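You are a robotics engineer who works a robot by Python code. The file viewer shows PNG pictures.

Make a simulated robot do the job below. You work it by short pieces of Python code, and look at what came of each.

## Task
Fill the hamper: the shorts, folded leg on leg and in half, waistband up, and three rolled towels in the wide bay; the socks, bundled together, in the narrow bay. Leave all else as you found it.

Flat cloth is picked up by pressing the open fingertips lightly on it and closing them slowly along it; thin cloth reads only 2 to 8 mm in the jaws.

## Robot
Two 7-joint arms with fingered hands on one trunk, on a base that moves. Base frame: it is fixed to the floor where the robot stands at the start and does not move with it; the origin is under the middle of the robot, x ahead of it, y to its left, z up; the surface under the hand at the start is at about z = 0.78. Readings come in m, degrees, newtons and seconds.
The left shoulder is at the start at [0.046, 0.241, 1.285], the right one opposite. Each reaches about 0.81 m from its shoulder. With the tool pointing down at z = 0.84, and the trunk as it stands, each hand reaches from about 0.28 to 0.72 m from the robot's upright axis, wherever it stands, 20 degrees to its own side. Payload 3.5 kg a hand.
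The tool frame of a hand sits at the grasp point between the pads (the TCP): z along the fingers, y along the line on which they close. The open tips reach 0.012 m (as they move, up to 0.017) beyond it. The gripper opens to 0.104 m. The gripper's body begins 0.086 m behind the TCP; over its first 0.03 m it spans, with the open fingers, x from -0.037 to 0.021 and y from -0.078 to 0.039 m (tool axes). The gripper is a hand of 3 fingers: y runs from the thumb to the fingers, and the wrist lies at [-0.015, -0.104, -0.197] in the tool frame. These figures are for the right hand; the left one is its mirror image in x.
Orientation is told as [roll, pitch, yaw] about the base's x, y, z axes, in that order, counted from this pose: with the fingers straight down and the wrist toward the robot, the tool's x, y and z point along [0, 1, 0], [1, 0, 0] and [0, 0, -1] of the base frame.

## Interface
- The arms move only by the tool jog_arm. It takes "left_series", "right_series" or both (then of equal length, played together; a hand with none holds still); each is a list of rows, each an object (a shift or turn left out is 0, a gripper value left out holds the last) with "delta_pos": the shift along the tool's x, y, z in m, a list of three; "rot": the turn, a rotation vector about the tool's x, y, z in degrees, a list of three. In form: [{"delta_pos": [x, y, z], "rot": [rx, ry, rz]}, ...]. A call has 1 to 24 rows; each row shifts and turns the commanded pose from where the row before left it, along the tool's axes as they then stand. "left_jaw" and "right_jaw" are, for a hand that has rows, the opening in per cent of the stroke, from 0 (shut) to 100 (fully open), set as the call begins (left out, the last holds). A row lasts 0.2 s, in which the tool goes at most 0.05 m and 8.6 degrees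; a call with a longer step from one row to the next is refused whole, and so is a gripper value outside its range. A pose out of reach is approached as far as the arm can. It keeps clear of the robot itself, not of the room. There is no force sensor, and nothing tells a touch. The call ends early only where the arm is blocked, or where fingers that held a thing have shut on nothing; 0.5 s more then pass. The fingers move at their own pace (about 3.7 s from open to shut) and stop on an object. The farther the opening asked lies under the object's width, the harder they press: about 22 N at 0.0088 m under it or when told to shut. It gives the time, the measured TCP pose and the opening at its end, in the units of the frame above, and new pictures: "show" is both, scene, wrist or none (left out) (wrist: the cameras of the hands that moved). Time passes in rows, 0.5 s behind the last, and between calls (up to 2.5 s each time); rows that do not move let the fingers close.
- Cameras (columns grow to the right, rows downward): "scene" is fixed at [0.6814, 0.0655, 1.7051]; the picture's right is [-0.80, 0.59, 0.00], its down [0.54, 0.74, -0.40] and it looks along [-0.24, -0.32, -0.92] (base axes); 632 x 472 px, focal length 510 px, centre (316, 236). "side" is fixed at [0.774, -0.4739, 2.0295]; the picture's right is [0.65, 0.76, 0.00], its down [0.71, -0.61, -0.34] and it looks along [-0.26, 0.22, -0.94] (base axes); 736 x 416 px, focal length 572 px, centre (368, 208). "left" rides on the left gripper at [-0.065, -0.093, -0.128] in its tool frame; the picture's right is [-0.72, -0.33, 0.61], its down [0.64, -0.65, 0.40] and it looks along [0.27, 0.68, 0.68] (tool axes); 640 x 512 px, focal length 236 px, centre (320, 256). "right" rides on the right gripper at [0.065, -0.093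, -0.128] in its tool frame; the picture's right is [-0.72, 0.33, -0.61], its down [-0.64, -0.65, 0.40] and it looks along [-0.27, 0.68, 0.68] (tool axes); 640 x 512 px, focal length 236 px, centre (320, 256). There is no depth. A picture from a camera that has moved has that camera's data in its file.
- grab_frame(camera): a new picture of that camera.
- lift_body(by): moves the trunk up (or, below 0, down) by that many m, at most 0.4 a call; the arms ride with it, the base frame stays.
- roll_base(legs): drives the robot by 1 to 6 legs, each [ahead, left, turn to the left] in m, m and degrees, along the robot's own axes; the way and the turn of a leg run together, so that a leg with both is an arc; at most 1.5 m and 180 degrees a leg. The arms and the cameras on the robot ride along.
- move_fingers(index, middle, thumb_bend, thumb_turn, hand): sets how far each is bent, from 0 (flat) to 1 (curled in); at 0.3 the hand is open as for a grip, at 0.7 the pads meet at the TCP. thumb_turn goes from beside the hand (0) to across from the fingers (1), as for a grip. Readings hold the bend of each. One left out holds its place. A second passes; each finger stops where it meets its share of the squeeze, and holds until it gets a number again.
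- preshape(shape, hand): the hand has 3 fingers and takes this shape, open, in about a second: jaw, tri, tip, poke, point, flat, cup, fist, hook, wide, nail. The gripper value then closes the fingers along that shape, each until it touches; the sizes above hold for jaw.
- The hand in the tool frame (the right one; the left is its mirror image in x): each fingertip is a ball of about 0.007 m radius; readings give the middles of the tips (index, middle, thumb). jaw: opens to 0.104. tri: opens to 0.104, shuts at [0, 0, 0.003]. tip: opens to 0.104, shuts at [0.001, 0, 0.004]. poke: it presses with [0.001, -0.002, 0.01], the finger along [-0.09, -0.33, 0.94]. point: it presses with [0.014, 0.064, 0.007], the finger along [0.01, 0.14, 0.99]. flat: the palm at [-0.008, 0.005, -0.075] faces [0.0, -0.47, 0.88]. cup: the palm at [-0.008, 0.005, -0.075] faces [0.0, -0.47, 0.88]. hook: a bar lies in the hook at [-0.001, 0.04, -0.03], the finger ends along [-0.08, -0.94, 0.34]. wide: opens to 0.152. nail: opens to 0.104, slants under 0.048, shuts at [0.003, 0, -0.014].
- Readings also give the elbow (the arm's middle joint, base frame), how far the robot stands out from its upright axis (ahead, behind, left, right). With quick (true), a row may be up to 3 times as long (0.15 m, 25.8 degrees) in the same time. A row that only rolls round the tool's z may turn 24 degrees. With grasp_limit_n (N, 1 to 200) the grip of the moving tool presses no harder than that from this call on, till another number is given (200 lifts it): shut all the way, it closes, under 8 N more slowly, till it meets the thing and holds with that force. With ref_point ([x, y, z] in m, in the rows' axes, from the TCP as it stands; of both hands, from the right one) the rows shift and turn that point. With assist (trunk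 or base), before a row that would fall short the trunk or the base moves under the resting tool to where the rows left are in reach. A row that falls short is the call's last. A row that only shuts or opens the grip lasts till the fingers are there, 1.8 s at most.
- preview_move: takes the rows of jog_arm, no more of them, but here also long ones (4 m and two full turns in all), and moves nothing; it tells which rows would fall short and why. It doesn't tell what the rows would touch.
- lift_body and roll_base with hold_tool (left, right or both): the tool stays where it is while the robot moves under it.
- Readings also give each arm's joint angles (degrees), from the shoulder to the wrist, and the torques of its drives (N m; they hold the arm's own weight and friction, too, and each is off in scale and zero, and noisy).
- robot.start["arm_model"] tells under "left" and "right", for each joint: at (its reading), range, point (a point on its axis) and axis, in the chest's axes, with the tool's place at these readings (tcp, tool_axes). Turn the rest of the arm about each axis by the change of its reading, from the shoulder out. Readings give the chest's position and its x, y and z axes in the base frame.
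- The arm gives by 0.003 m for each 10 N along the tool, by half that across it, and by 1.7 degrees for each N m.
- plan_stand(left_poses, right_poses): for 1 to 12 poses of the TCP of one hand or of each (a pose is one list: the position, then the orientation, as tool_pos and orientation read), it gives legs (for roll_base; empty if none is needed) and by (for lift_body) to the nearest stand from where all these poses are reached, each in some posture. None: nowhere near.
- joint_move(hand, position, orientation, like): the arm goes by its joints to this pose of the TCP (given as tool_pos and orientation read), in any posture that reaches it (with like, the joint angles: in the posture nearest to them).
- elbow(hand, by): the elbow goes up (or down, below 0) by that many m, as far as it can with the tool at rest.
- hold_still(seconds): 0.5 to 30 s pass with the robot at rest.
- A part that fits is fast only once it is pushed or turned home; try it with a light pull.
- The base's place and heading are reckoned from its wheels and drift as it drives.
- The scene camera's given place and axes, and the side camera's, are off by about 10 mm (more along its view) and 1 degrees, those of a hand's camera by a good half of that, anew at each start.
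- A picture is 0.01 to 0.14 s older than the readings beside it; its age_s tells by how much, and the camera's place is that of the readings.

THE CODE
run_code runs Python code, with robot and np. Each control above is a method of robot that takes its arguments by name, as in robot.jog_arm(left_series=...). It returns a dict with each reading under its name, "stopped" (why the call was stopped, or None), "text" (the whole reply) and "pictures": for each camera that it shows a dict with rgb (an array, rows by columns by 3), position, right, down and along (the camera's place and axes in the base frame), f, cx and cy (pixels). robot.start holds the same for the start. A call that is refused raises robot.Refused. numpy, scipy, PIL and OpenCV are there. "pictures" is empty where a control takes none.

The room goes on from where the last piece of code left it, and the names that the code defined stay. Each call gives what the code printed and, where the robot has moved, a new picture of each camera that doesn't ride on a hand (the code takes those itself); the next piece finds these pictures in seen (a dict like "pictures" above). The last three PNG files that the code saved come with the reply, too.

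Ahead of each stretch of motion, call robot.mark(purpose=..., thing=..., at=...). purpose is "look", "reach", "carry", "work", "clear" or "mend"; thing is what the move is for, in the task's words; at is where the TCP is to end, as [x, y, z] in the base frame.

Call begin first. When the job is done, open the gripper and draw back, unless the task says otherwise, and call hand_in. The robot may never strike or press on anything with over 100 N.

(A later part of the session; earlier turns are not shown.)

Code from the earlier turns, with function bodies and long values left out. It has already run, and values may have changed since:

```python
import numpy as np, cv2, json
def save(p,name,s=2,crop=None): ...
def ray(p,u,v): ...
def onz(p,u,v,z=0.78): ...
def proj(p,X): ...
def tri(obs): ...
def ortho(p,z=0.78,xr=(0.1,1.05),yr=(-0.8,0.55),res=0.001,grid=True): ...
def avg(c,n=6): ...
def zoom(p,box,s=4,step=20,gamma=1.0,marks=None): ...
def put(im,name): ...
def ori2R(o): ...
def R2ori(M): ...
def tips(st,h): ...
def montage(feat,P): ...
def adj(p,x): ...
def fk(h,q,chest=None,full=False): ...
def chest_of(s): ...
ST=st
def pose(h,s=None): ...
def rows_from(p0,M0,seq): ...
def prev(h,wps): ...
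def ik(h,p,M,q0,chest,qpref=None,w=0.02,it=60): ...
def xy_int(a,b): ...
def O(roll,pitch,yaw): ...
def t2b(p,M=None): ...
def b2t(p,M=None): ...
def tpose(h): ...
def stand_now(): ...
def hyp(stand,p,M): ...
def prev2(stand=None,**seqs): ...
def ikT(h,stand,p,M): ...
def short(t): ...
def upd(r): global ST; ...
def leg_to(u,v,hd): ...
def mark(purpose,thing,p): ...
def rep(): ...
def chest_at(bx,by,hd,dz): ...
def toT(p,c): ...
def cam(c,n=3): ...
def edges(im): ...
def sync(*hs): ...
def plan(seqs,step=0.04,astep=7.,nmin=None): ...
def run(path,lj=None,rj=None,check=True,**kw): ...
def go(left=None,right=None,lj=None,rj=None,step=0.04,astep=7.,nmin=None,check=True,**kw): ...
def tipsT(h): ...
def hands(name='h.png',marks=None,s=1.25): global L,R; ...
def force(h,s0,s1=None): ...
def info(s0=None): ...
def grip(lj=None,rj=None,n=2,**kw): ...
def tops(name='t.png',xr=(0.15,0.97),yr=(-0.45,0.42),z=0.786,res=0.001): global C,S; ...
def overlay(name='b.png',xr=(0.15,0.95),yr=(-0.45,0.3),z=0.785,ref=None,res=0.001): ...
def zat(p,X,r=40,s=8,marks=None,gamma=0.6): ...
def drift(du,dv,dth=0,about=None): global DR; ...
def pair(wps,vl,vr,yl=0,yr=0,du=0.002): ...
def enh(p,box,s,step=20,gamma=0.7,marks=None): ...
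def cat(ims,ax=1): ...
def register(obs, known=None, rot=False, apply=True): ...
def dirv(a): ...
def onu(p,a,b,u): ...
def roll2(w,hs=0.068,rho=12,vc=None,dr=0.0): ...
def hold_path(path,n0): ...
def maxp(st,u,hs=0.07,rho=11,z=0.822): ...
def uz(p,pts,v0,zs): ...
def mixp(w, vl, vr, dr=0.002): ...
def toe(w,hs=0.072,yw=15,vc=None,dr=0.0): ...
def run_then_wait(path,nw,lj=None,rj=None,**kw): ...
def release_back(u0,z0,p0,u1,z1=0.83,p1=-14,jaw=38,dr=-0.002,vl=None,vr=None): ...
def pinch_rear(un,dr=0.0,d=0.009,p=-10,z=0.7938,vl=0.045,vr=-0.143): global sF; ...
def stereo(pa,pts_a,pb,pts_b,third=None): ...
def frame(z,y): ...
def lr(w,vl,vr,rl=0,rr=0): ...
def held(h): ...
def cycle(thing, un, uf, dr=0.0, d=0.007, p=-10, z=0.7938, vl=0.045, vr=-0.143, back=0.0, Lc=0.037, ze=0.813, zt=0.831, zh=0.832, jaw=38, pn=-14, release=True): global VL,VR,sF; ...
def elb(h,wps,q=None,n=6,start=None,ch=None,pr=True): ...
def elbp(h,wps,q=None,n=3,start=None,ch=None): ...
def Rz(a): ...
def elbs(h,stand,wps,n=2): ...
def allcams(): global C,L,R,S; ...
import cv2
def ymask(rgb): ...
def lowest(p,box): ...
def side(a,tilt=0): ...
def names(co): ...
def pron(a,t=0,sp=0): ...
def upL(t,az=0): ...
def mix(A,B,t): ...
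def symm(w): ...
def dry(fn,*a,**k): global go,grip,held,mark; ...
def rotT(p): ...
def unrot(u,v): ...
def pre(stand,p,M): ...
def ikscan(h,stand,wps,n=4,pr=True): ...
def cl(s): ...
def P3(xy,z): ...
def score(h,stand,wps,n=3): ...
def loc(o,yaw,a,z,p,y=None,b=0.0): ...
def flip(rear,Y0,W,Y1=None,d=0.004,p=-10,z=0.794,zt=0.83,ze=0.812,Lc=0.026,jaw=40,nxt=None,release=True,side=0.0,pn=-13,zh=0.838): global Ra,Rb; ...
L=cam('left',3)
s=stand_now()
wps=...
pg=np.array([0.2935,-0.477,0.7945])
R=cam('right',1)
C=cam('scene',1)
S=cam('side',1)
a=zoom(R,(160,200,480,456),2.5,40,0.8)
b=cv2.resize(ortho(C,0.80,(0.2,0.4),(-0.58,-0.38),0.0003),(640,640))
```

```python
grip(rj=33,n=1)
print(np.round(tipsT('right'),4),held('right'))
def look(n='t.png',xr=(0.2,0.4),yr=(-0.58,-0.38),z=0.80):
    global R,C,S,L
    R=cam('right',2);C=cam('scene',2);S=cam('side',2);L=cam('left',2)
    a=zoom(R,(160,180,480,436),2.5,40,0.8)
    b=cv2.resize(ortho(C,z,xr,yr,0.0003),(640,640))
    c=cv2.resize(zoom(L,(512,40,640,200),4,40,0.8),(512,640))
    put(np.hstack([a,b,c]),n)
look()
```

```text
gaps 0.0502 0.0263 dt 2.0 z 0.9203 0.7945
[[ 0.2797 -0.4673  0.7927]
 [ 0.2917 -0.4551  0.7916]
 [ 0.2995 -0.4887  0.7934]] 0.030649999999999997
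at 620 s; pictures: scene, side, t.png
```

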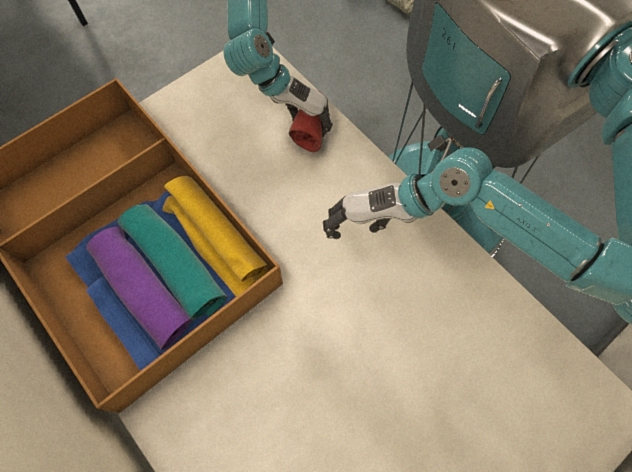

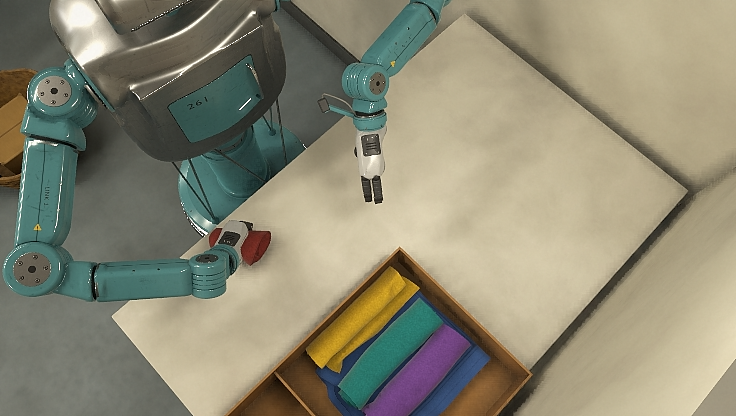

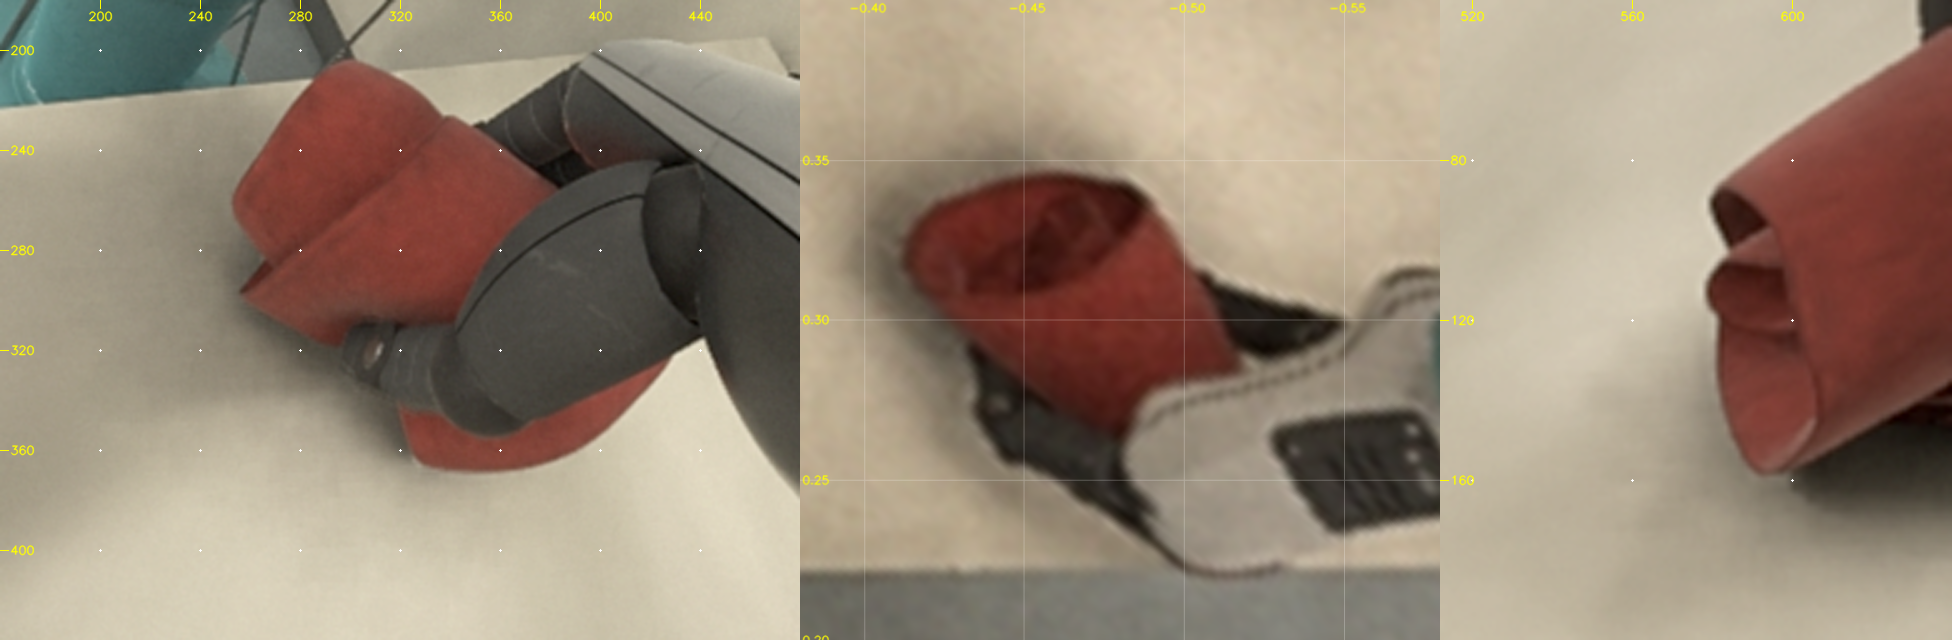

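```python
mark('carry','socks',np.array([0.66,-0.68,0.80]))
go(right=[(np.array([0.295,-0.478,0.825]),O(0,-1,122)),(np.array([0.32,-0.495,0.90]),O(0,-3,114))],step=[0.008,0.02])
print(np.round(tipsT('right'),4),held('right'))
R=cam('right',2);C=cam('scene',2);S=cam('side',2);L=cam('left',2)
a=zoom(R,(160,180,480,436),2.5,40,0.8)
u,v=proj(C,tpose('right')[0]);u=int(u);v=int(v)
b=cv2.resize(zoom(C,(u-60,max(v-60,0),u+60,max(v-60,0)+120),5,40,0.8),(640,640))
u,v=proj(S,tpose('right')[0]);u=int(u);v=int(v)
c=cv2.resize(zoom(S,(u-60,max(v-60,0),u+60,max(v-60,0)+120),5,40,0.8),(640,640))
put(np.hstack([a,b,c]),'t.png')
```

```text
right err mm [-0.4  0.3  0.7] ang 0.2 gap 0.0154 at [ 0.3196 -0.4947  0.9007]
[[ 0.3082 -0.4843  0.8977]
 [ 0.3231 -0.4763  0.8977]
 [ 0.3274 -0.5118  0.8969]] 0.0335
at 623 s; pictures: scene, side
```

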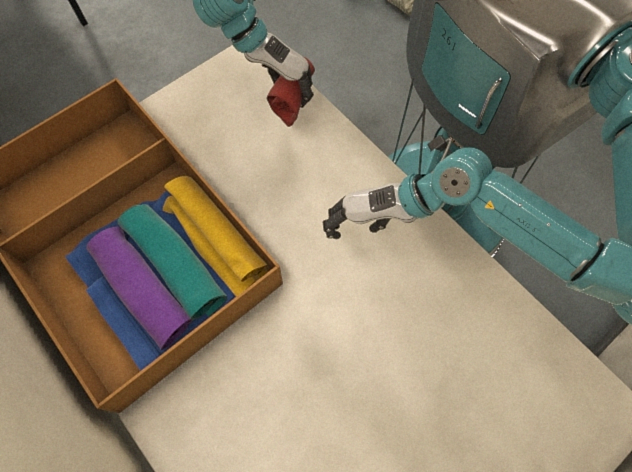

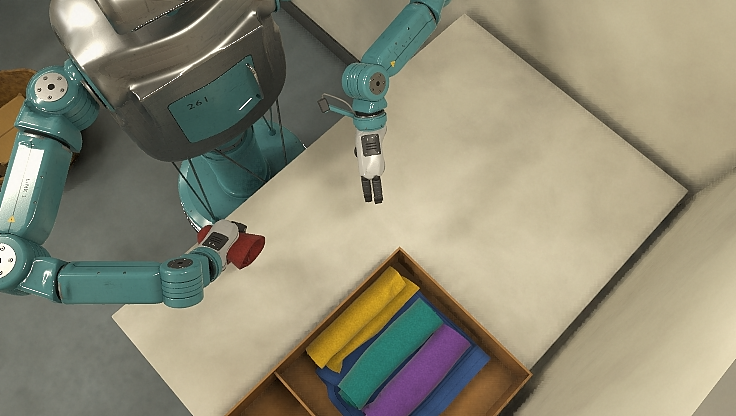

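```python
R=cam('right',2);C=cam('scene',2);S=cam('side',2);L=cam('left',2)
def near(P,X,r=60,out=640):
    u,v=proj(P,X);u=int(u);v=int(v);H,W=P['rgb'].shape[:2]
    u0=min(max(u-r,0),W-2*r);v0=min(max(v-r,0),H-2*r)
    return cv2.resize(zoom(P,(u0,v0,u0+2*r,v0+2*r),out/(2*r),20,0.8),(out,out))
X=tpose('right')[0]
a=zoom(R,(160,180,480,436),2.5,40,0.8)
put(np.hstack([a,near(C,X),near(S,X)]),'s1.png')
put(zoom(L,(0,0,640,512),1.5,40,0.8),'s2.png')
```

```text
at 623 s; pictures: s2.png
```

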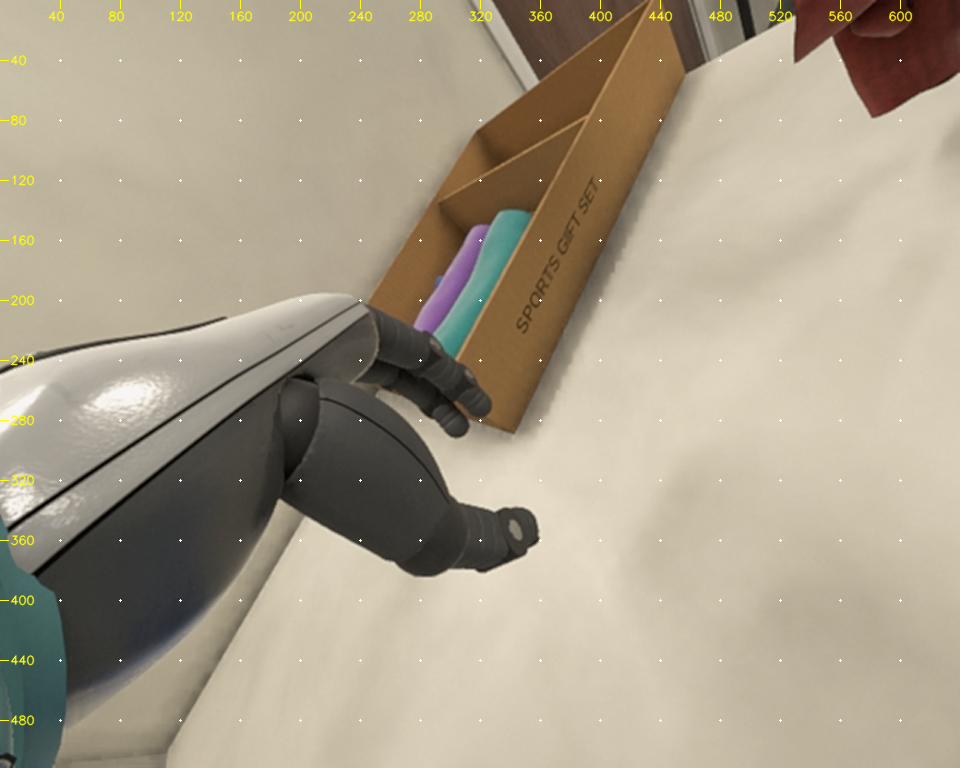

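```python
put(zoom(R,(160,180,480,436),2.5,40,0.8),'s1.png')
put(np.hstack([near(C,X,60,600),near(S,X,60,600)]),'s3.png')
```

```text
at 623 s; pictures: s1.png, s3.png
```

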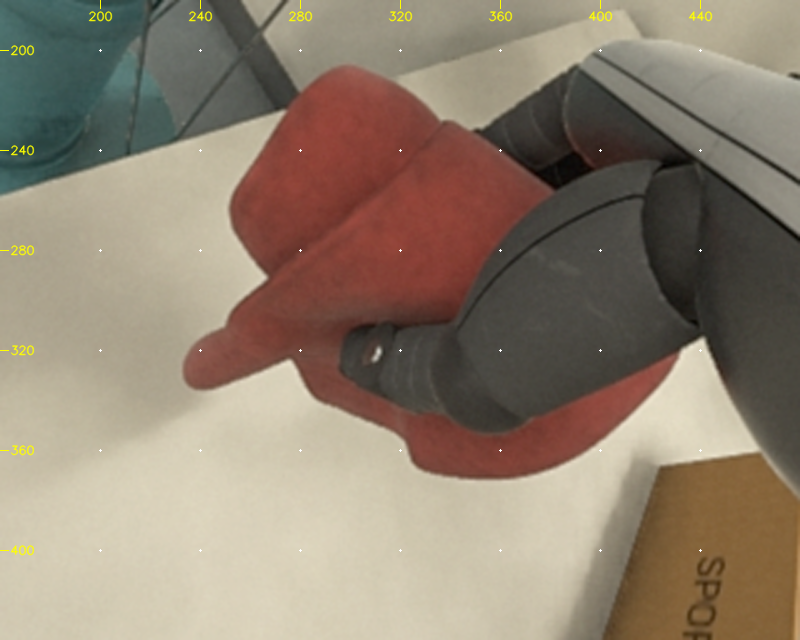

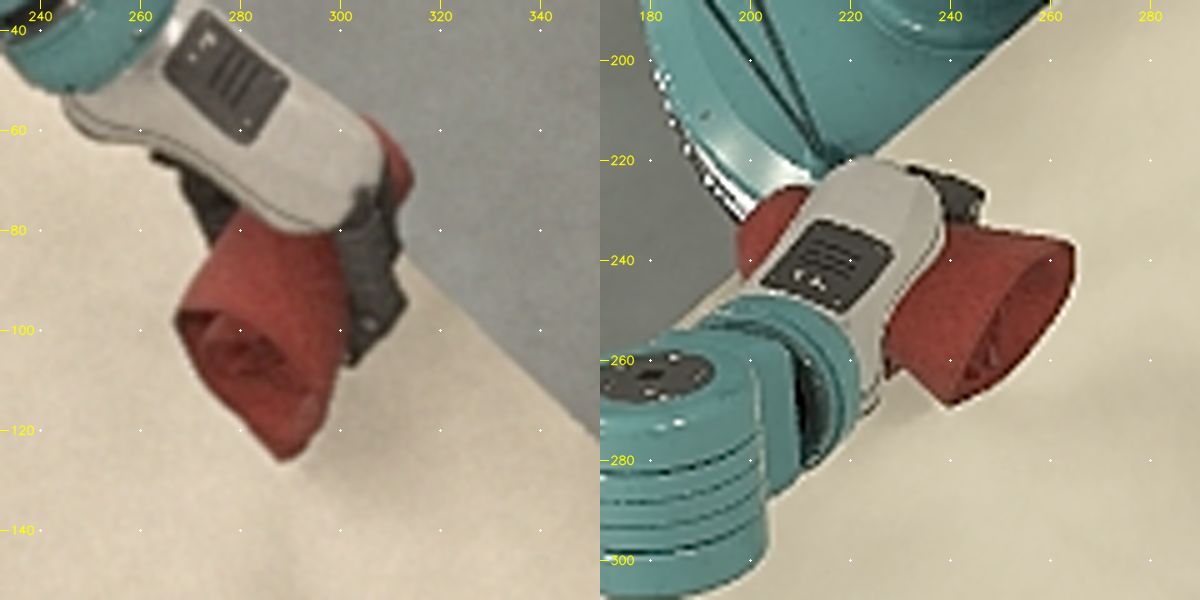

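```python
put(enh(L,(500,0,640,100),6,20,0.6),'s2.png')
for pr in [((L,(531,40)),(C,(289,127))),((L,(582,78)),(C,(289,127))),((L,(531,40)),(S,(264,238))),((L,(582,78)),(R,(238,333))),((L,(582,78)),(R,(285,338))),((L,(582,78)),(R,(322,355)))]:
    try: print([p[1] for p in pr],tri([pr[0],pr[1]]))
    except Exception as e: print(e); break
```

```text
not enough values to unpack (expected 3, got 2)
at 623 s; pictures: s2.png
```

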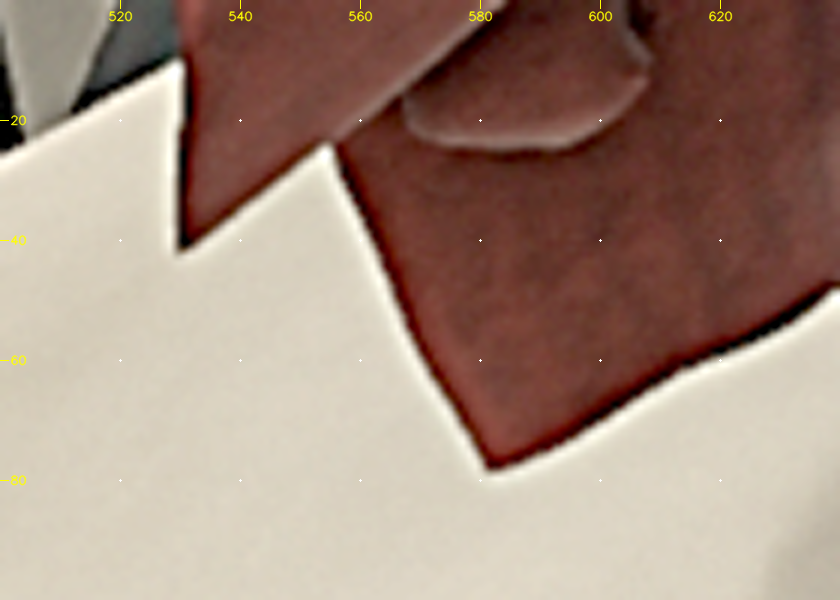

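```python
p0,M0=tpose('right')
for pr in [((L,530,41),(C,289,127)),((L,582,78),(C,289,127)),((L,530,41),(S,264,238)),((L,582,78),(R,238,333)),((L,582,78),(R,285,338)),((L,582,78),(R,322,355)),((L,582,78),(C,303,107))]:
    X,e=tri(pr); print([p[1:] for p in pr],X.round(3),e,'tool',(M0.T@(X-p0)).round(3))
for z in (0.84,0.85,0.86,0.87,0.88):
    print(z,onz(L,582,78,z).round(3),(M0.T@(onz(L,582,78,z)-p0)).round(3),'|',(M0.T@(onz(L,640,46,z)-p0)).round(3),'|',(M0.T@(onz(R,238,333,z)-p0)).round(3),'|',(M0.T@(onz(R,322,355,z)-p0)).round(3))
```

```text
[(530, 41), (289, 127)] [ 0.367 -0.444  0.901] [0.0048, 0.0048] tool [-0.064  0.028  0.002]
[(582, 78), (289, 127)] [ 0.344 -0.479  0.835] [0.0015, 0.0015] tool [-0.028  0.001  0.066]
[(530, 41), (264, 238)] [ 0.357 -0.431  0.912] [0.0028, 0.0028] tool [-0.06   0.044 -0.009]
[(582, 78), (238, 333)] [ 0.33  -0.514  0.812] [0.018, 0.018] tool [-0.001 -0.026  0.088]
[(582, 78), (285, 338)] [ 0.342 -0.489  0.829] [0.002, 0.002] tool [-0.023 -0.007  0.071]
[(582, 78), (322, 355)] [ 0.356 -0.476  0.843] [0.0152, 0.0152] tool [-0.041 -0.001  0.057]
[(582, 78), (303, 107)] [ 0.325 -0.461  0.868] [0.0203, 0.0203] tool [-0.019  0.027  0.035]
0.84 [ 0.341 -0.473  0.84 ] [-0.028  0.007  0.061] | [0.004 0.004 0.061] | [ 0.023 -0.031  0.059] | [-0.059 -0.003  0.061]
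0.85 [ 0.339 -0.459  0.85 ] [-0.032  0.022  0.052] | [-0.001  0.019  0.052] | [ 0.025 -0.035  0.049] | [-0.052 -0.009  0.05 ]
0.86 [ 0.337 -0.444  0.86 ] [-0.036  0.037  0.043] | [-0.007  0.034  0.043] | [ 0.027 -0.039  0.039] | [-0.046 -0.014  0.04 ]
0.87 [ 0.335 -0.43   0.87 ] [-0.04   0.052  0.034] | [-0.012  0.049  0.033] | [ 0.029 -0.042  0.028] | [-0.039 -0.019  0.03 ]
0.88 [ 0.332 -0.415  0.88 ] [-0.044  0.066  0.024] | [-0.018  0.064  0.024] | [ 0.032 -0.046  0.018] | [-0.032 -0.024  0.02 ]
at 623 s; pictures: none, as the robot has not moved
```

```python
s=stand_now()
for yaw,pit in((15,0),(30,0),(30,5),(45,3)):
    print('yaw',yaw,'pit',pit)
    o=(0.655,-0.682)
    wps=[(np.array([0.45,-0.58,0.98]),O(0,-5,75)),loc(o,yaw,0.02,0.98,-6),loc(o,yaw,0.035,0.865,pit-3),loc(o,yaw,0.0,0.83,pit),loc(o,yaw,0.0,0.805,pit)]
    ikscan('right',s,wps)
    print(short(prev2(None,right=wps)))
```

```text
yaw 15 pit 0
[ 0.45 -0.58  0.98] err 0.0000 q [103  52 -85  80 125 -72 -57] elb [ 0.17 -0.78  1.14] wr [ 0.43 -0.7   1.17]
[ 0.674 -0.677  0.98 ] err 0.0310 q [104  12 -88   2 114 -57 -39] elb [ 0.28 -0.61  1.14] wr [ 0.53 -0.72  1.15]
[ 0.689 -0.673  0.865] err 0.0642 q [ 92  11 -80   2 108 -48 -42] elb [ 0.28 -0.6   1.08] wr [ 0.53 -0.7   1.03]
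[ 0.655 -0.682  0.83 ] err 0.0418 q [ 90  12 -79   2 107 -49 -43] elb [ 0.27 -0.6   1.07] wr [ 0.52 -0.71  1.01]
[ 0.655 -0.682  0.805] err 0.0493 q [ 87  12 -77   2 106 -47 -45] elb [ 0.27 -0.6   1.06] wr [ 0.52 -0.71  0.99]
right hand would fall short: row 2, 3, 4, 5 (row 2: the arm is stretched; short by 0.04 m and 10.0 degrees; the last pose is in reach with the trunk moved by -0.2 m; with assist the robot looks for a place from
yaw 30 pit 0
[ 0.45 -0.58  0.98] err 0.0000 q [103  52 -85  80 125 -72 -57] elb [ 0.17 -0.78  1.14] wr [ 0.43 -0.7   1.17]
[ 0.672 -0.672  0.98 ] err 0.0523 q [103  24 -87  22 118 -59 -46] elb [ 0.26 -0.66  1.14] wr [ 0.53 -0.73  1.15]
[ 0.685 -0.665  0.865] err 0.0766 q [ 90  21 -79  22 110 -52 -48] elb [ 0.26 -0.65  1.07] wr [ 0.53 -0.71  1.04]
[ 0.655 -0.682  0.83 ] err 0.0611 q [ 87  23 -76  22 106 -53 -49] elb [ 0.25 -0.66  1.06] wr [ 0.52 -0.72  1.01]
[ 0.655 -0.682  0.805] err 0.0673 q [ 84  22 -74  22 104 -51 -50] elb [ 0.25 -0.66  1.05] wr [ 0.52 -0.72  0.99]
right hand would fall short: row 2, 3, 4, 5 (row 2: the arm is stretched; short by 0.072 m and 14.0 degrees; the last pose is in reach with the trunk moved by -0.15 m; with assist the robot looks for a place fr
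yaw 30 pit 5
[ 0.45 -0.58  0.98] err 0.0000 q [103  52 -85  80 125 -72 -57] elb [ 0.17 -0.78  1.14] wr [ 0.43 -0.7   1.17]
[ 0.672 -0.672  0.98 ] err 0.0523 q [103  24 -87  22 118 -59 -46] elb [ 0.26 -0.66  1.14] wr [ 0.53 -0.73  1.15]
[ 0.685 -0.665  0.865] err 0.0876 q [ 92  20 -84  22 110 -54 -44] elb [ 0.26 -0.65  1.08] wr [ 0.53 -0.7   1.04]
[ 0.655 -0.682  0.83 ] err 0.0723 q [ 89  22 -83  22 107 -55 -46] elb [ 0.26 -0.65  1.07] wr [ 0.52 -0.71  1.02]
[ 0.655 -0.682  0.805] err 0.0779 q [ 86  22 -81  22 106 -53 -46] elb [ 0.25 -0.65  1.05] wr [ 0.52 -0.71  0.99]
right hand would fall short: row 2, 3, 4, 5 (row 2: the arm is stretched; short by 0.072 m and 14.0 degrees; the last pose is in reach with the trunk moved by -0.15 m; with assist the robot looks for a place fr
yaw 45 pit 3
[ 0.45 -0.58  0.98] err 0.0000 q [103  52 -85  80 125 -72 -57] elb [ 0.17 -0.78  1.14] wr [ 0.43 -0.7   1.17]
[ 0.669 -0.668  0.98 ] err 0.0758 q [103  15 -84   2 125 -73 -70] elb [ 0.27 -0.62  1.14] wr [ 0.53 -0.74  1.15]
[ 0.68  -0.657  0.865] err 0.0967 q [ 93  12 -81   2 120 -65 -72] elb [ 0.27 -0.6   1.09] wr [ 0.53 -0.71  1.05]
[ 0.655 -0.682  0.83 ] err 0.0880 q [ 90  14 -79   2 116 -65 -74] elb [ 0.27 -0.61  1.08] wr [ 0.52 -0.73  1.02]
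[ 0.655 -0.682  0.805] err 0.0926 q [ 88  13 -76   2 114 -64 -75] elb [ 0.27 -0.61  1.06] wr [ 0.52 -0.72  1.  ]
right hand would fall short: row 2, 3, 4, 5 (row 2: the arm is stretched; short by 0.096 m and 12.0 degrees; the last pose is in reach with the trunk moved by -0.2 m; with assist the robot looks for a place fro
at 623 s; pictures: scene, side
```

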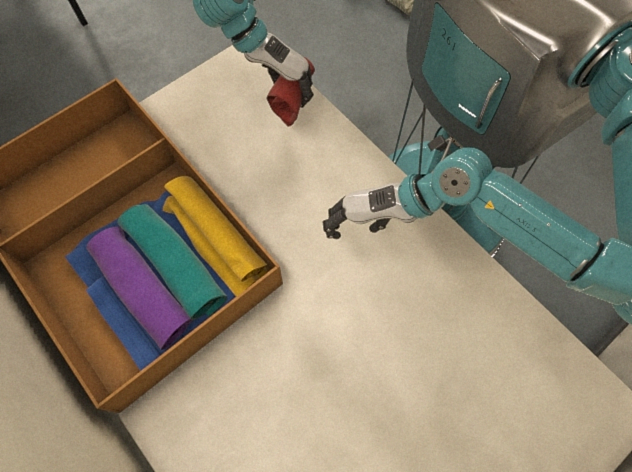

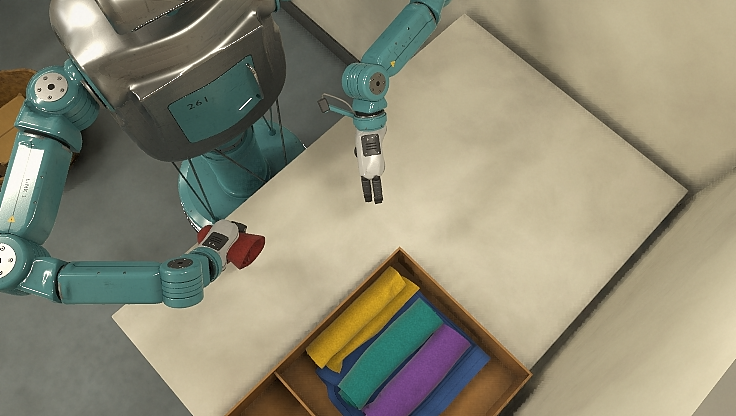

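```python
print({k:v for k,v in ST.items() if 'stand' in k or 'out' in k or 'extent' in k})
print([k for k in ST.keys()])
for s in [(0.015,-0.39,-6.6),(0.02,-0.42,-6.6)]:
  for yaw,pit in((5,0),(15,2)):
    print(s,'yaw',yaw,'pit',pit)
    o=(0.655,-0.680)
    wps=[(np.array([0.55,-0.68,0.98]),O(0,-5,60)),loc(o,yaw,0.02,0.98,-6),loc(o,yaw,0.035,0.865,pit-3),loc(o,yaw,0.0,0.83,pit),loc(o,yaw,0.0,0.805,pit)]
    ikscan('right',s,wps)
```

```text
{"right joints allow a turn about the tool's z of": [200.0, -130.0], 'stands out': [0.55, 0.24, 0.54, 0.52]}
['stopped', 'text', 'time_s', 'left_tool_pos', 'left_orientation', 'left_finger_gap', 'left_shape', 'left_bend', 'left_fingertips', 'left_joint angles', 'left_joint torques', 'left_elbow', 'right_tool_pos', 'right_orientation', 'right_finger_gap', 'right_shape', 'right_bend', 'right_fingertips', 'right_joint angles', 'right_joint torques', 'right_elbow', "right joints allow a turn about the tool's z of", 'trunk travel left (down, up)', 'robot x, y, heading', 'stands out', 'chest position', 'chest axes', 'pictures']
(0.015, -0.39, -6.6) yaw 5 pit 0
[ 0.55 -0.68  0.98] err 0.0001 q [105  56 -88  89 117 -61 -38] elb [ 0.24 -0.89  1.14] wr [ 0.5  -0.79  1.17]
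[ 0.675 -0.678  0.98 ] err 0.0000 q [ 115   39 -104   80   76  -50   38] elb [ 0.3  -0.83  1.18] wr [ 0.55 -0.7   1.17]
[ 0.69  -0.677  0.865] err 0.0000 q [ 103   33 -107   70   73  -40   38] elb [ 0.33 -0.81  1.12] wr [ 0.58 -0.7   1.06]
[ 0.655 -0.68   0.83 ] err 0.0002 q [ 101   36 -109   77   68  -41   44] elb [ 0.32 -0.83  1.12] wr [ 0.55 -0.7   1.03]
[ 0.655 -0.68   0.805] err 0.0001 q [  98   35 -110   75   66  -38   45] elb [ 0.32 -0.82  1.1 ] wr [ 0.55 -0.7   1.  ]
(0.015, -0.39, -6.6) yaw 15 pit 2
[ 0.55 -0.68  0.98] err 0.0001 q [105  56 -88  89 117 -61 -38] elb [ 0.24 -0.89  1.14] wr [ 0.5  -0.79  1.17]
[ 0.674 -0.675  0.98 ] err 0.0001 q [ 113   39 -102   77   85  -47   21] elb [ 0.3  -0.84  1.17] wr [ 0.56 -0.72  1.17]
[ 0.689 -0.671  0.865] err 0.0000 q [ 101   32 -104   64   86  -40   16] elb [ 0.33 -0.81  1.12] wr [ 0.59 -0.71  1.06]
[ 0.655 -0.68   0.83 ] err 0.0002 q [ 100   36 -107   72   82  -39   21] elb [ 0.32 -0.82  1.11] wr [ 0.56 -0.72  1.03]
[ 0.655 -0.68   0.805] err 0.0001 q [  97   35 -107   70   81  -37   21] elb [ 0.32 -0.82  1.1 ] wr [ 0.56 -0.72  1.01]
(0.02, -0.42, -6.6) yaw 5 pit 0
[ 0.55 -0.68  0.98] err 0.0001 q [106  54 -89  93 114 -58 -32] elb [ 0.25 -0.92  1.14] wr [ 0.5  -0.79  1.17]
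[ 0.675 -0.678  0.98 ] err 0.0000 q [ 115   36 -104   83   73  -51   44] elb [ 0.32 -0.85  1.18] wr [ 0.55 -0.7   1.17]
[ 0.69  -0.677  0.865] err 0.0000 q [ 103   31 -108   73   69  -42   45] elb [ 0.34 -0.83  1.13] wr [ 0.58 -0.7   1.06]
[ 0.655 -0.68   0.83 ] err 0.0002 q [ 102   34 -110   80   64  -43   50] elb [ 0.33 -0.85  1.12] wr [ 0.55 -0.7   1.03]
[ 0.655 -0.68   0.805] err 0.0001 q [  99   33 -110   78   62  -40   52] elb [ 0.33 -0.84  1.1 ] wr [ 0.55 -0.7   1.  ]
(0.02, -0.42, -6.6) yaw 15 pit 2
[ 0.55 -0.68  0.98] err 0.0001 q [106  54 -89  93 114 -58 -32] elb [ 0.25 -0.92  1.14] wr [ 0.5  -0.79  1.17]
[ 0.674 -0.675  0.98 ] err 0.0001 q [ 114   37 -102   80   82  -47   28] elb [ 0.31 -0.86  1.17] wr [ 0.56 -0.72  1.17]
[ 0.689 -0.671  0.865] err 0.0000 q [ 102   30 -105   68   81  -41   24] elb [ 0.34 -0.83  1.12] wr [ 0.59 -0.71  1.06]
[ 0.655 -0.68   0.83 ] err 0.0002 q [ 101   34 -108   75   77  -40   29] elb [ 0.33 -0.85  1.11] wr [ 0.56 -0.72  1.03]
[ 0.655 -0.68   0.805] err 0.0001 q [  98   33 -109   73   76  -37   29] elb [ 0.33 -0.84  1.1 ] wr [ 0.56 -0.72  1.01]
at 623 s; pictures: none, as the robot has not moved
```

```python
o=(0.655,-0.680); yaw=6
mark('carry','socks',np.array([0.655,-0.68,0.805]))
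r=upd(robot.roll_base(legs=[leg_to(0.003,-0.39,-6.6)]));sync()
print(r['stopped']);rep();print(held('right'))
wps=[(np.array([0.47,-0.63,0.965]),O(0,-4,85)),(np.array([0.58,-0.67,0.985]),O(0,-5,42)),loc(o,yaw,0.035,0.97,-4)]
print(short(prev2(None,right=wps)))
```

```text
None
left [ 0.5069 -0.3063  0.92  ] [  0.2  -8.1 -35.1] gap 0.0502 q [92.8, 57.1, -86.0, 131.5, 49.0, -61.0, 54.8] elbow [0.33 0.05 1.1 ]
right [ 0.406  -0.6008  0.9   ] [ -0.2  -3.1 114. ] gap 0.0169 q [94.9, 51.2, -88.0, 104.0, 123.6, -74.1, -73.9] elbow [ 0.25 -0.88  1.1 ]
stand [ 3.000e-03 -3.890e-01 -6.445e+00 -1.560e-01] t 628.5
0.03005
every row is in reach
at 629 s; pictures: scene, side
```

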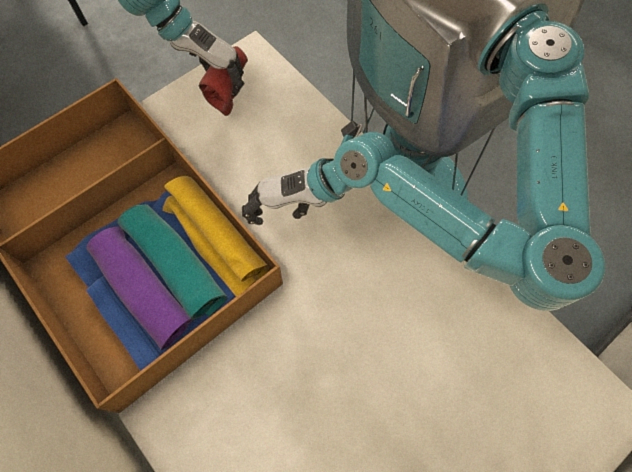

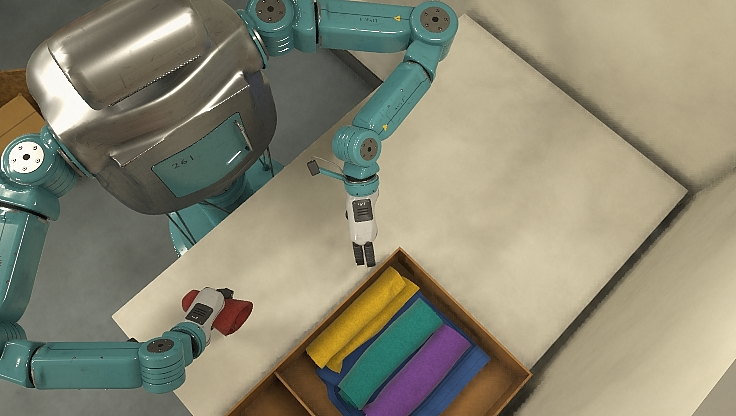

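```python
go(right=wps,step=0.03,astep=6.)
print(held('right'))
R=cam('right',2);C=cam('scene',2);L=cam('left',2)
X=tpose('right')[0]
mk=[np.array([u,v,0.88]) for u in (0.555,0.913) for v in (-0.586,-0.772)]+[np.array([u,v,0.788]) for u in (0.561,0.908) for v in (-0.589,-0.766)]
put(zoom(R,(0,0,640,512),1.5,40,0.8,mk),'s1.png')
put(zoom(L,(0,0,640,512),1.5,40,0.8,mk),'s2.png')
```

```text
right err mm [-0.5  0.7  0.6] ang 0.3 gap 0.0163 at [ 0.6893 -0.6756  0.9706]
0.03005
at 634 s; pictures: scene, side, s1.png, s2.png
```

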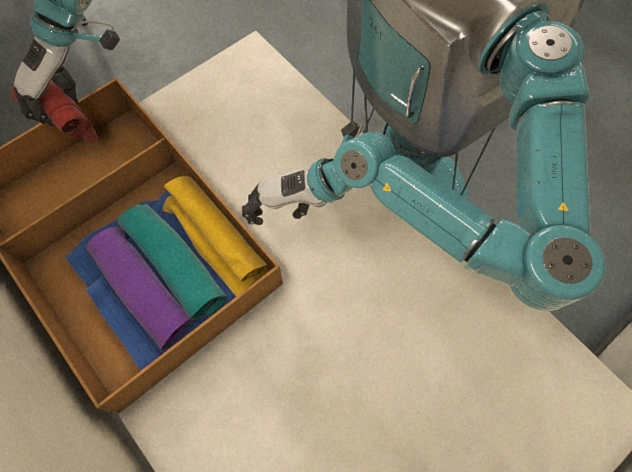

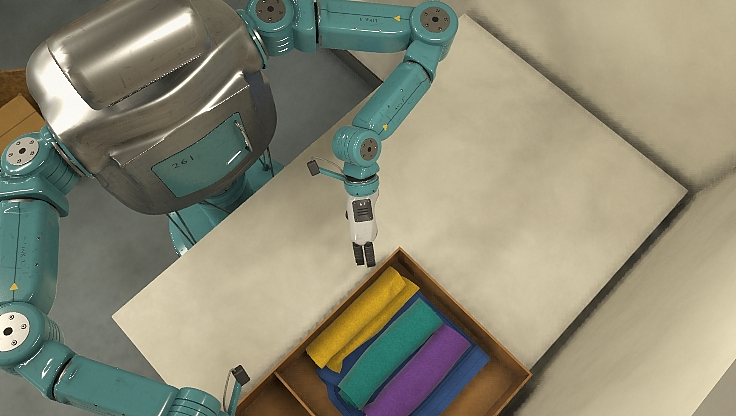

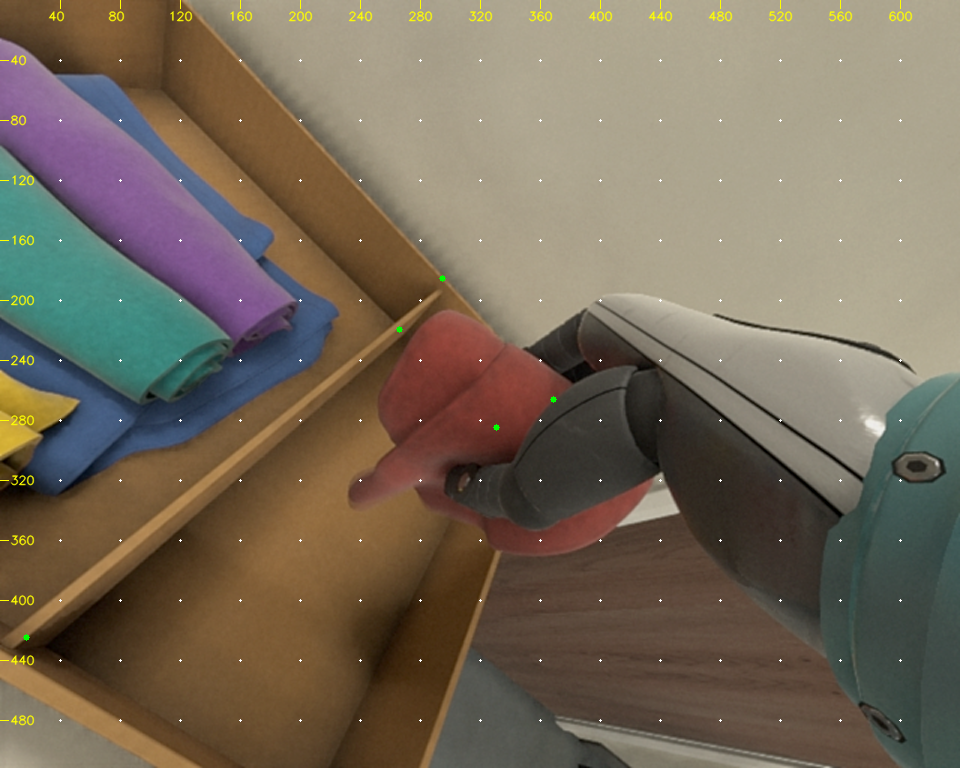

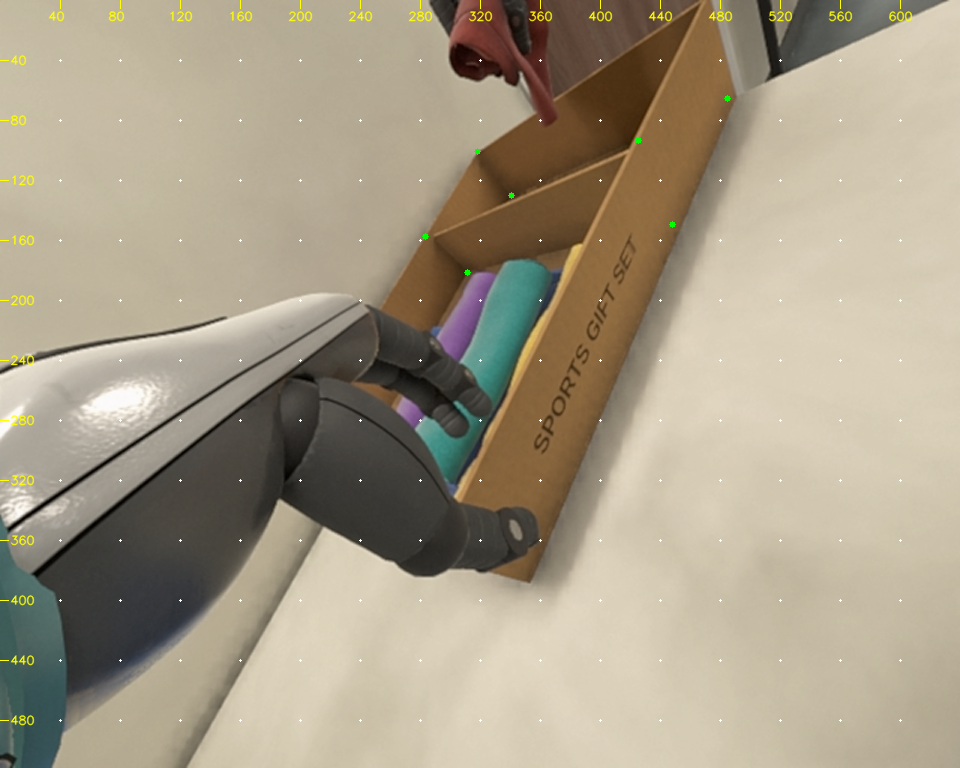

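```python
for n,(a,b) in dict(div_near=(8,426),div_far=(294,193),div_mid=(160,305),near2=(130,505),outer1=(285,500),outer2=(330,370)).items(): print(n,onz(R,a,b,0.88).round(3))
for n,(a,b) in dict(div_far=(288,156),div_near=(422,99),far_out=(319,101),near_out=(468,2),near_left=(298,335)).items(): print('L',n,onz(L,a,b,0.88).round(3))
print('L floor corner',onz(L,353,388,0.782).round(3),onz(L,493,63,0.782).round(3))
p0,M0=tpose('right')
for pr in [((L,366,81),(R,238,335))]:
    X,e=tri(pr); print([p[1:] for p in pr],X.round(3),e,'tool',(M0.T@(X-p0)).round(3))
put(enh(L,(270,0,400,100),7,20,0.6),'s2.png')
put(enh(C,(0,60,130,160),7,20,0.6),'s1.png')
```

```text
div_near [ 0.564 -0.596  0.88 ]
div_far [ 0.897 -0.594  0.88 ]
div_mid [ 0.652 -0.597  0.88 ]
near2 [ 0.562 -0.671  0.88 ]
outer1 [ 0.601 -0.768  0.88 ]
outer2 [ 0.71  -0.767  0.88 ]
L div_far [ 0.889 -0.583  0.88 ]
L div_near [ 0.557 -0.579  0.88 ]
L far_out [ 0.911 -0.772  0.88 ]
L near_out [ 0.561 -0.768  0.88 ]
L near_left [ 0.566 -0.272  0.88 ]
L floor corner [ 0.555 -0.243  0.782] [ 0.553 -0.774  0.782]
[(366, 81), (238, 335)] [ 0.666 -0.655  0.903] [0.0037, 0.0037] tool [ 0.023 -0.026  0.066]
at 634 s; pictures: s2.png, s1.png
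```

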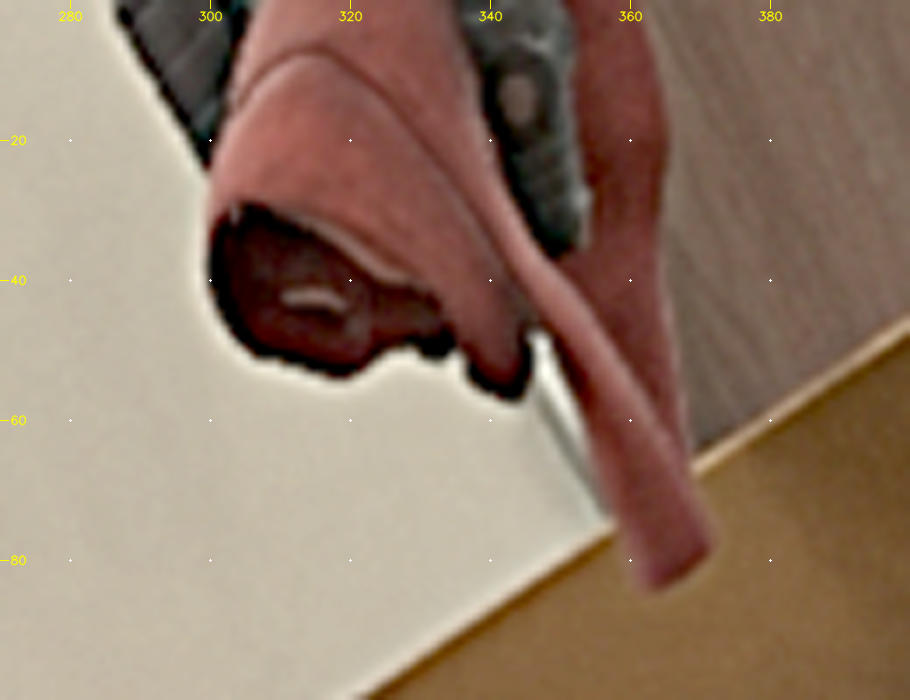

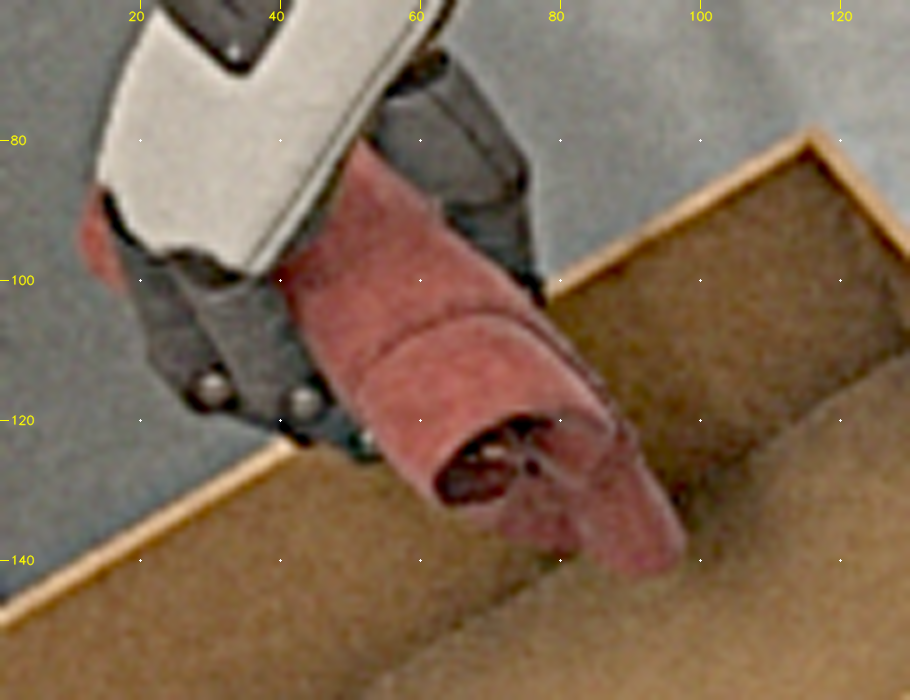

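```python
o=(0.665,-0.681); yaw=3
wps=[loc(o,yaw,0.065,0.90,-13),loc(o,yaw,0.07,0.858,-15),loc(o,yaw,0.05,0.846,-13),loc(o,yaw,0.025,0.836,-9)]
t=short(prev2(None,right=wps));print(t)
if 'every row' in t:
    go(right=wps,step=[0.025,0.012,0.008,0.008])
    R=cam('right',2);C=cam('scene',2);L=cam('left',2)
    put(enh(R,(160,180,480,436),2.5,40,0.6),'s1.png')
    put(enh(C,(20,90,150,200),7,20,0.6),'s2.png')
```

```text
every row is in reach
right err mm [-0.2  0.4  0.1] ang 0.2 gap 0.0163 at [ 0.6897 -0.6793  0.8361]
at 639 s; pictures: scene, side, s1.png, s2.png
```

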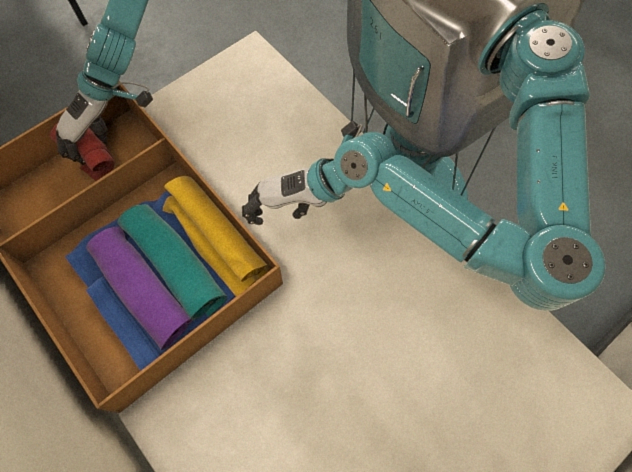

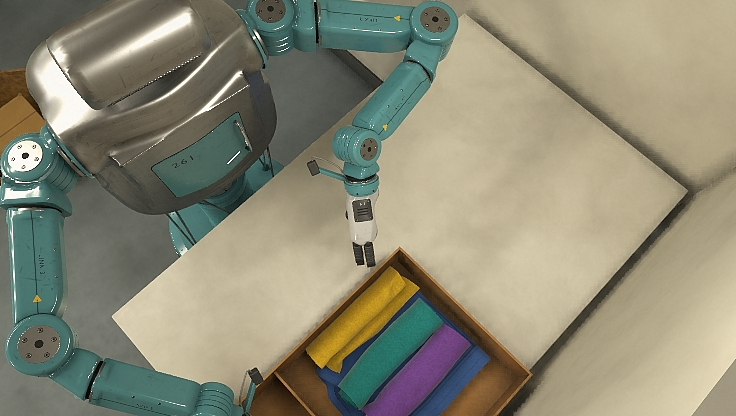

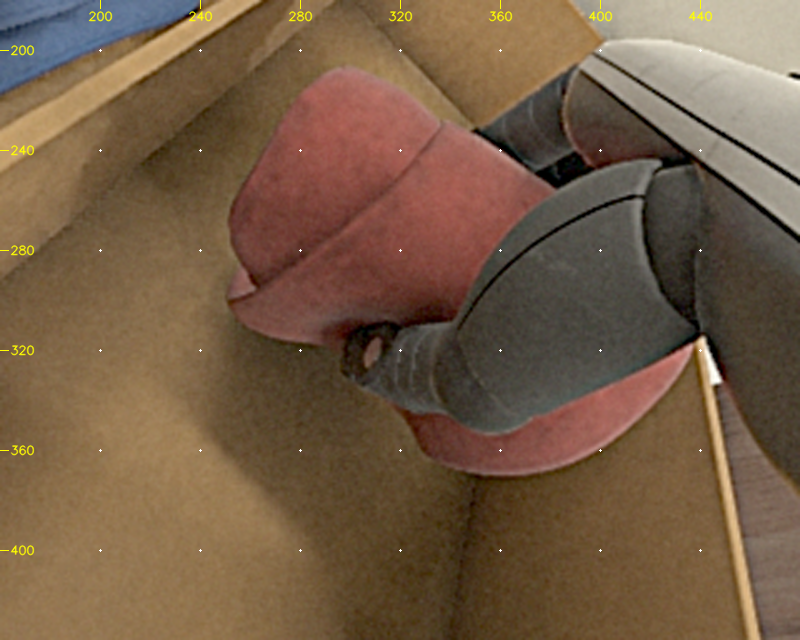

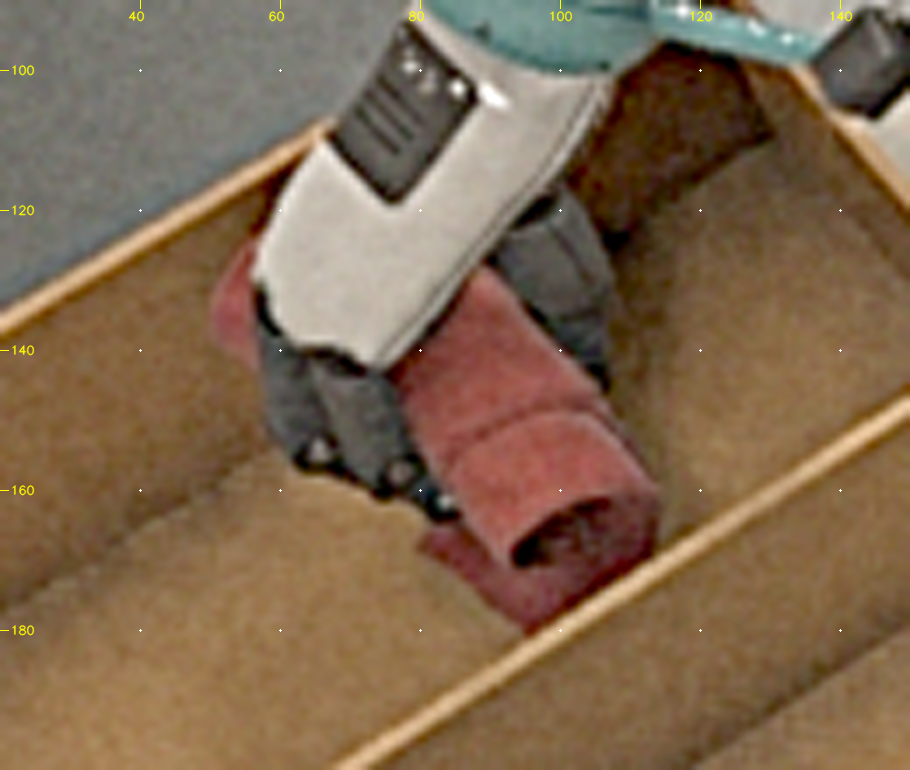

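```python
print(onz(C,96,180,0.79).round(3),onz(C,80,168,0.79).round(3))
wps=[loc(o,yaw,0.015,0.82,-3),loc(o,yaw,0.014,0.808,4)]
t=short(prev2(None,right=wps));print(t)
if 'every row' in t:
    go(right=wps,step=0.006,astep=3.)
    print(np.round(tipsT('right'),4))
    R=cam('right',2);C=cam('scene',2)
    put(enh(R,(160,180,480,436),2.5,40,0.6),'s1.png')
    put(enh(C,(30,90,160,200),7,20,0.6),'s2.png')
```

```text
[ 0.712 -0.658  0.79 ] [ 0.723 -0.704  0.79 ]
every row is in reach
right err mm [-0.4  0.9  0.9] ang 0.2 gap 0.0163 at [ 0.6786 -0.6794  0.8089]
[[ 0.691  -0.6735  0.8039]
 [ 0.6933 -0.6898  0.8033]
 [ 0.6621 -0.6805  0.8068]]
at 643 s; pictures: scene, side, s1.png, s2.png
```

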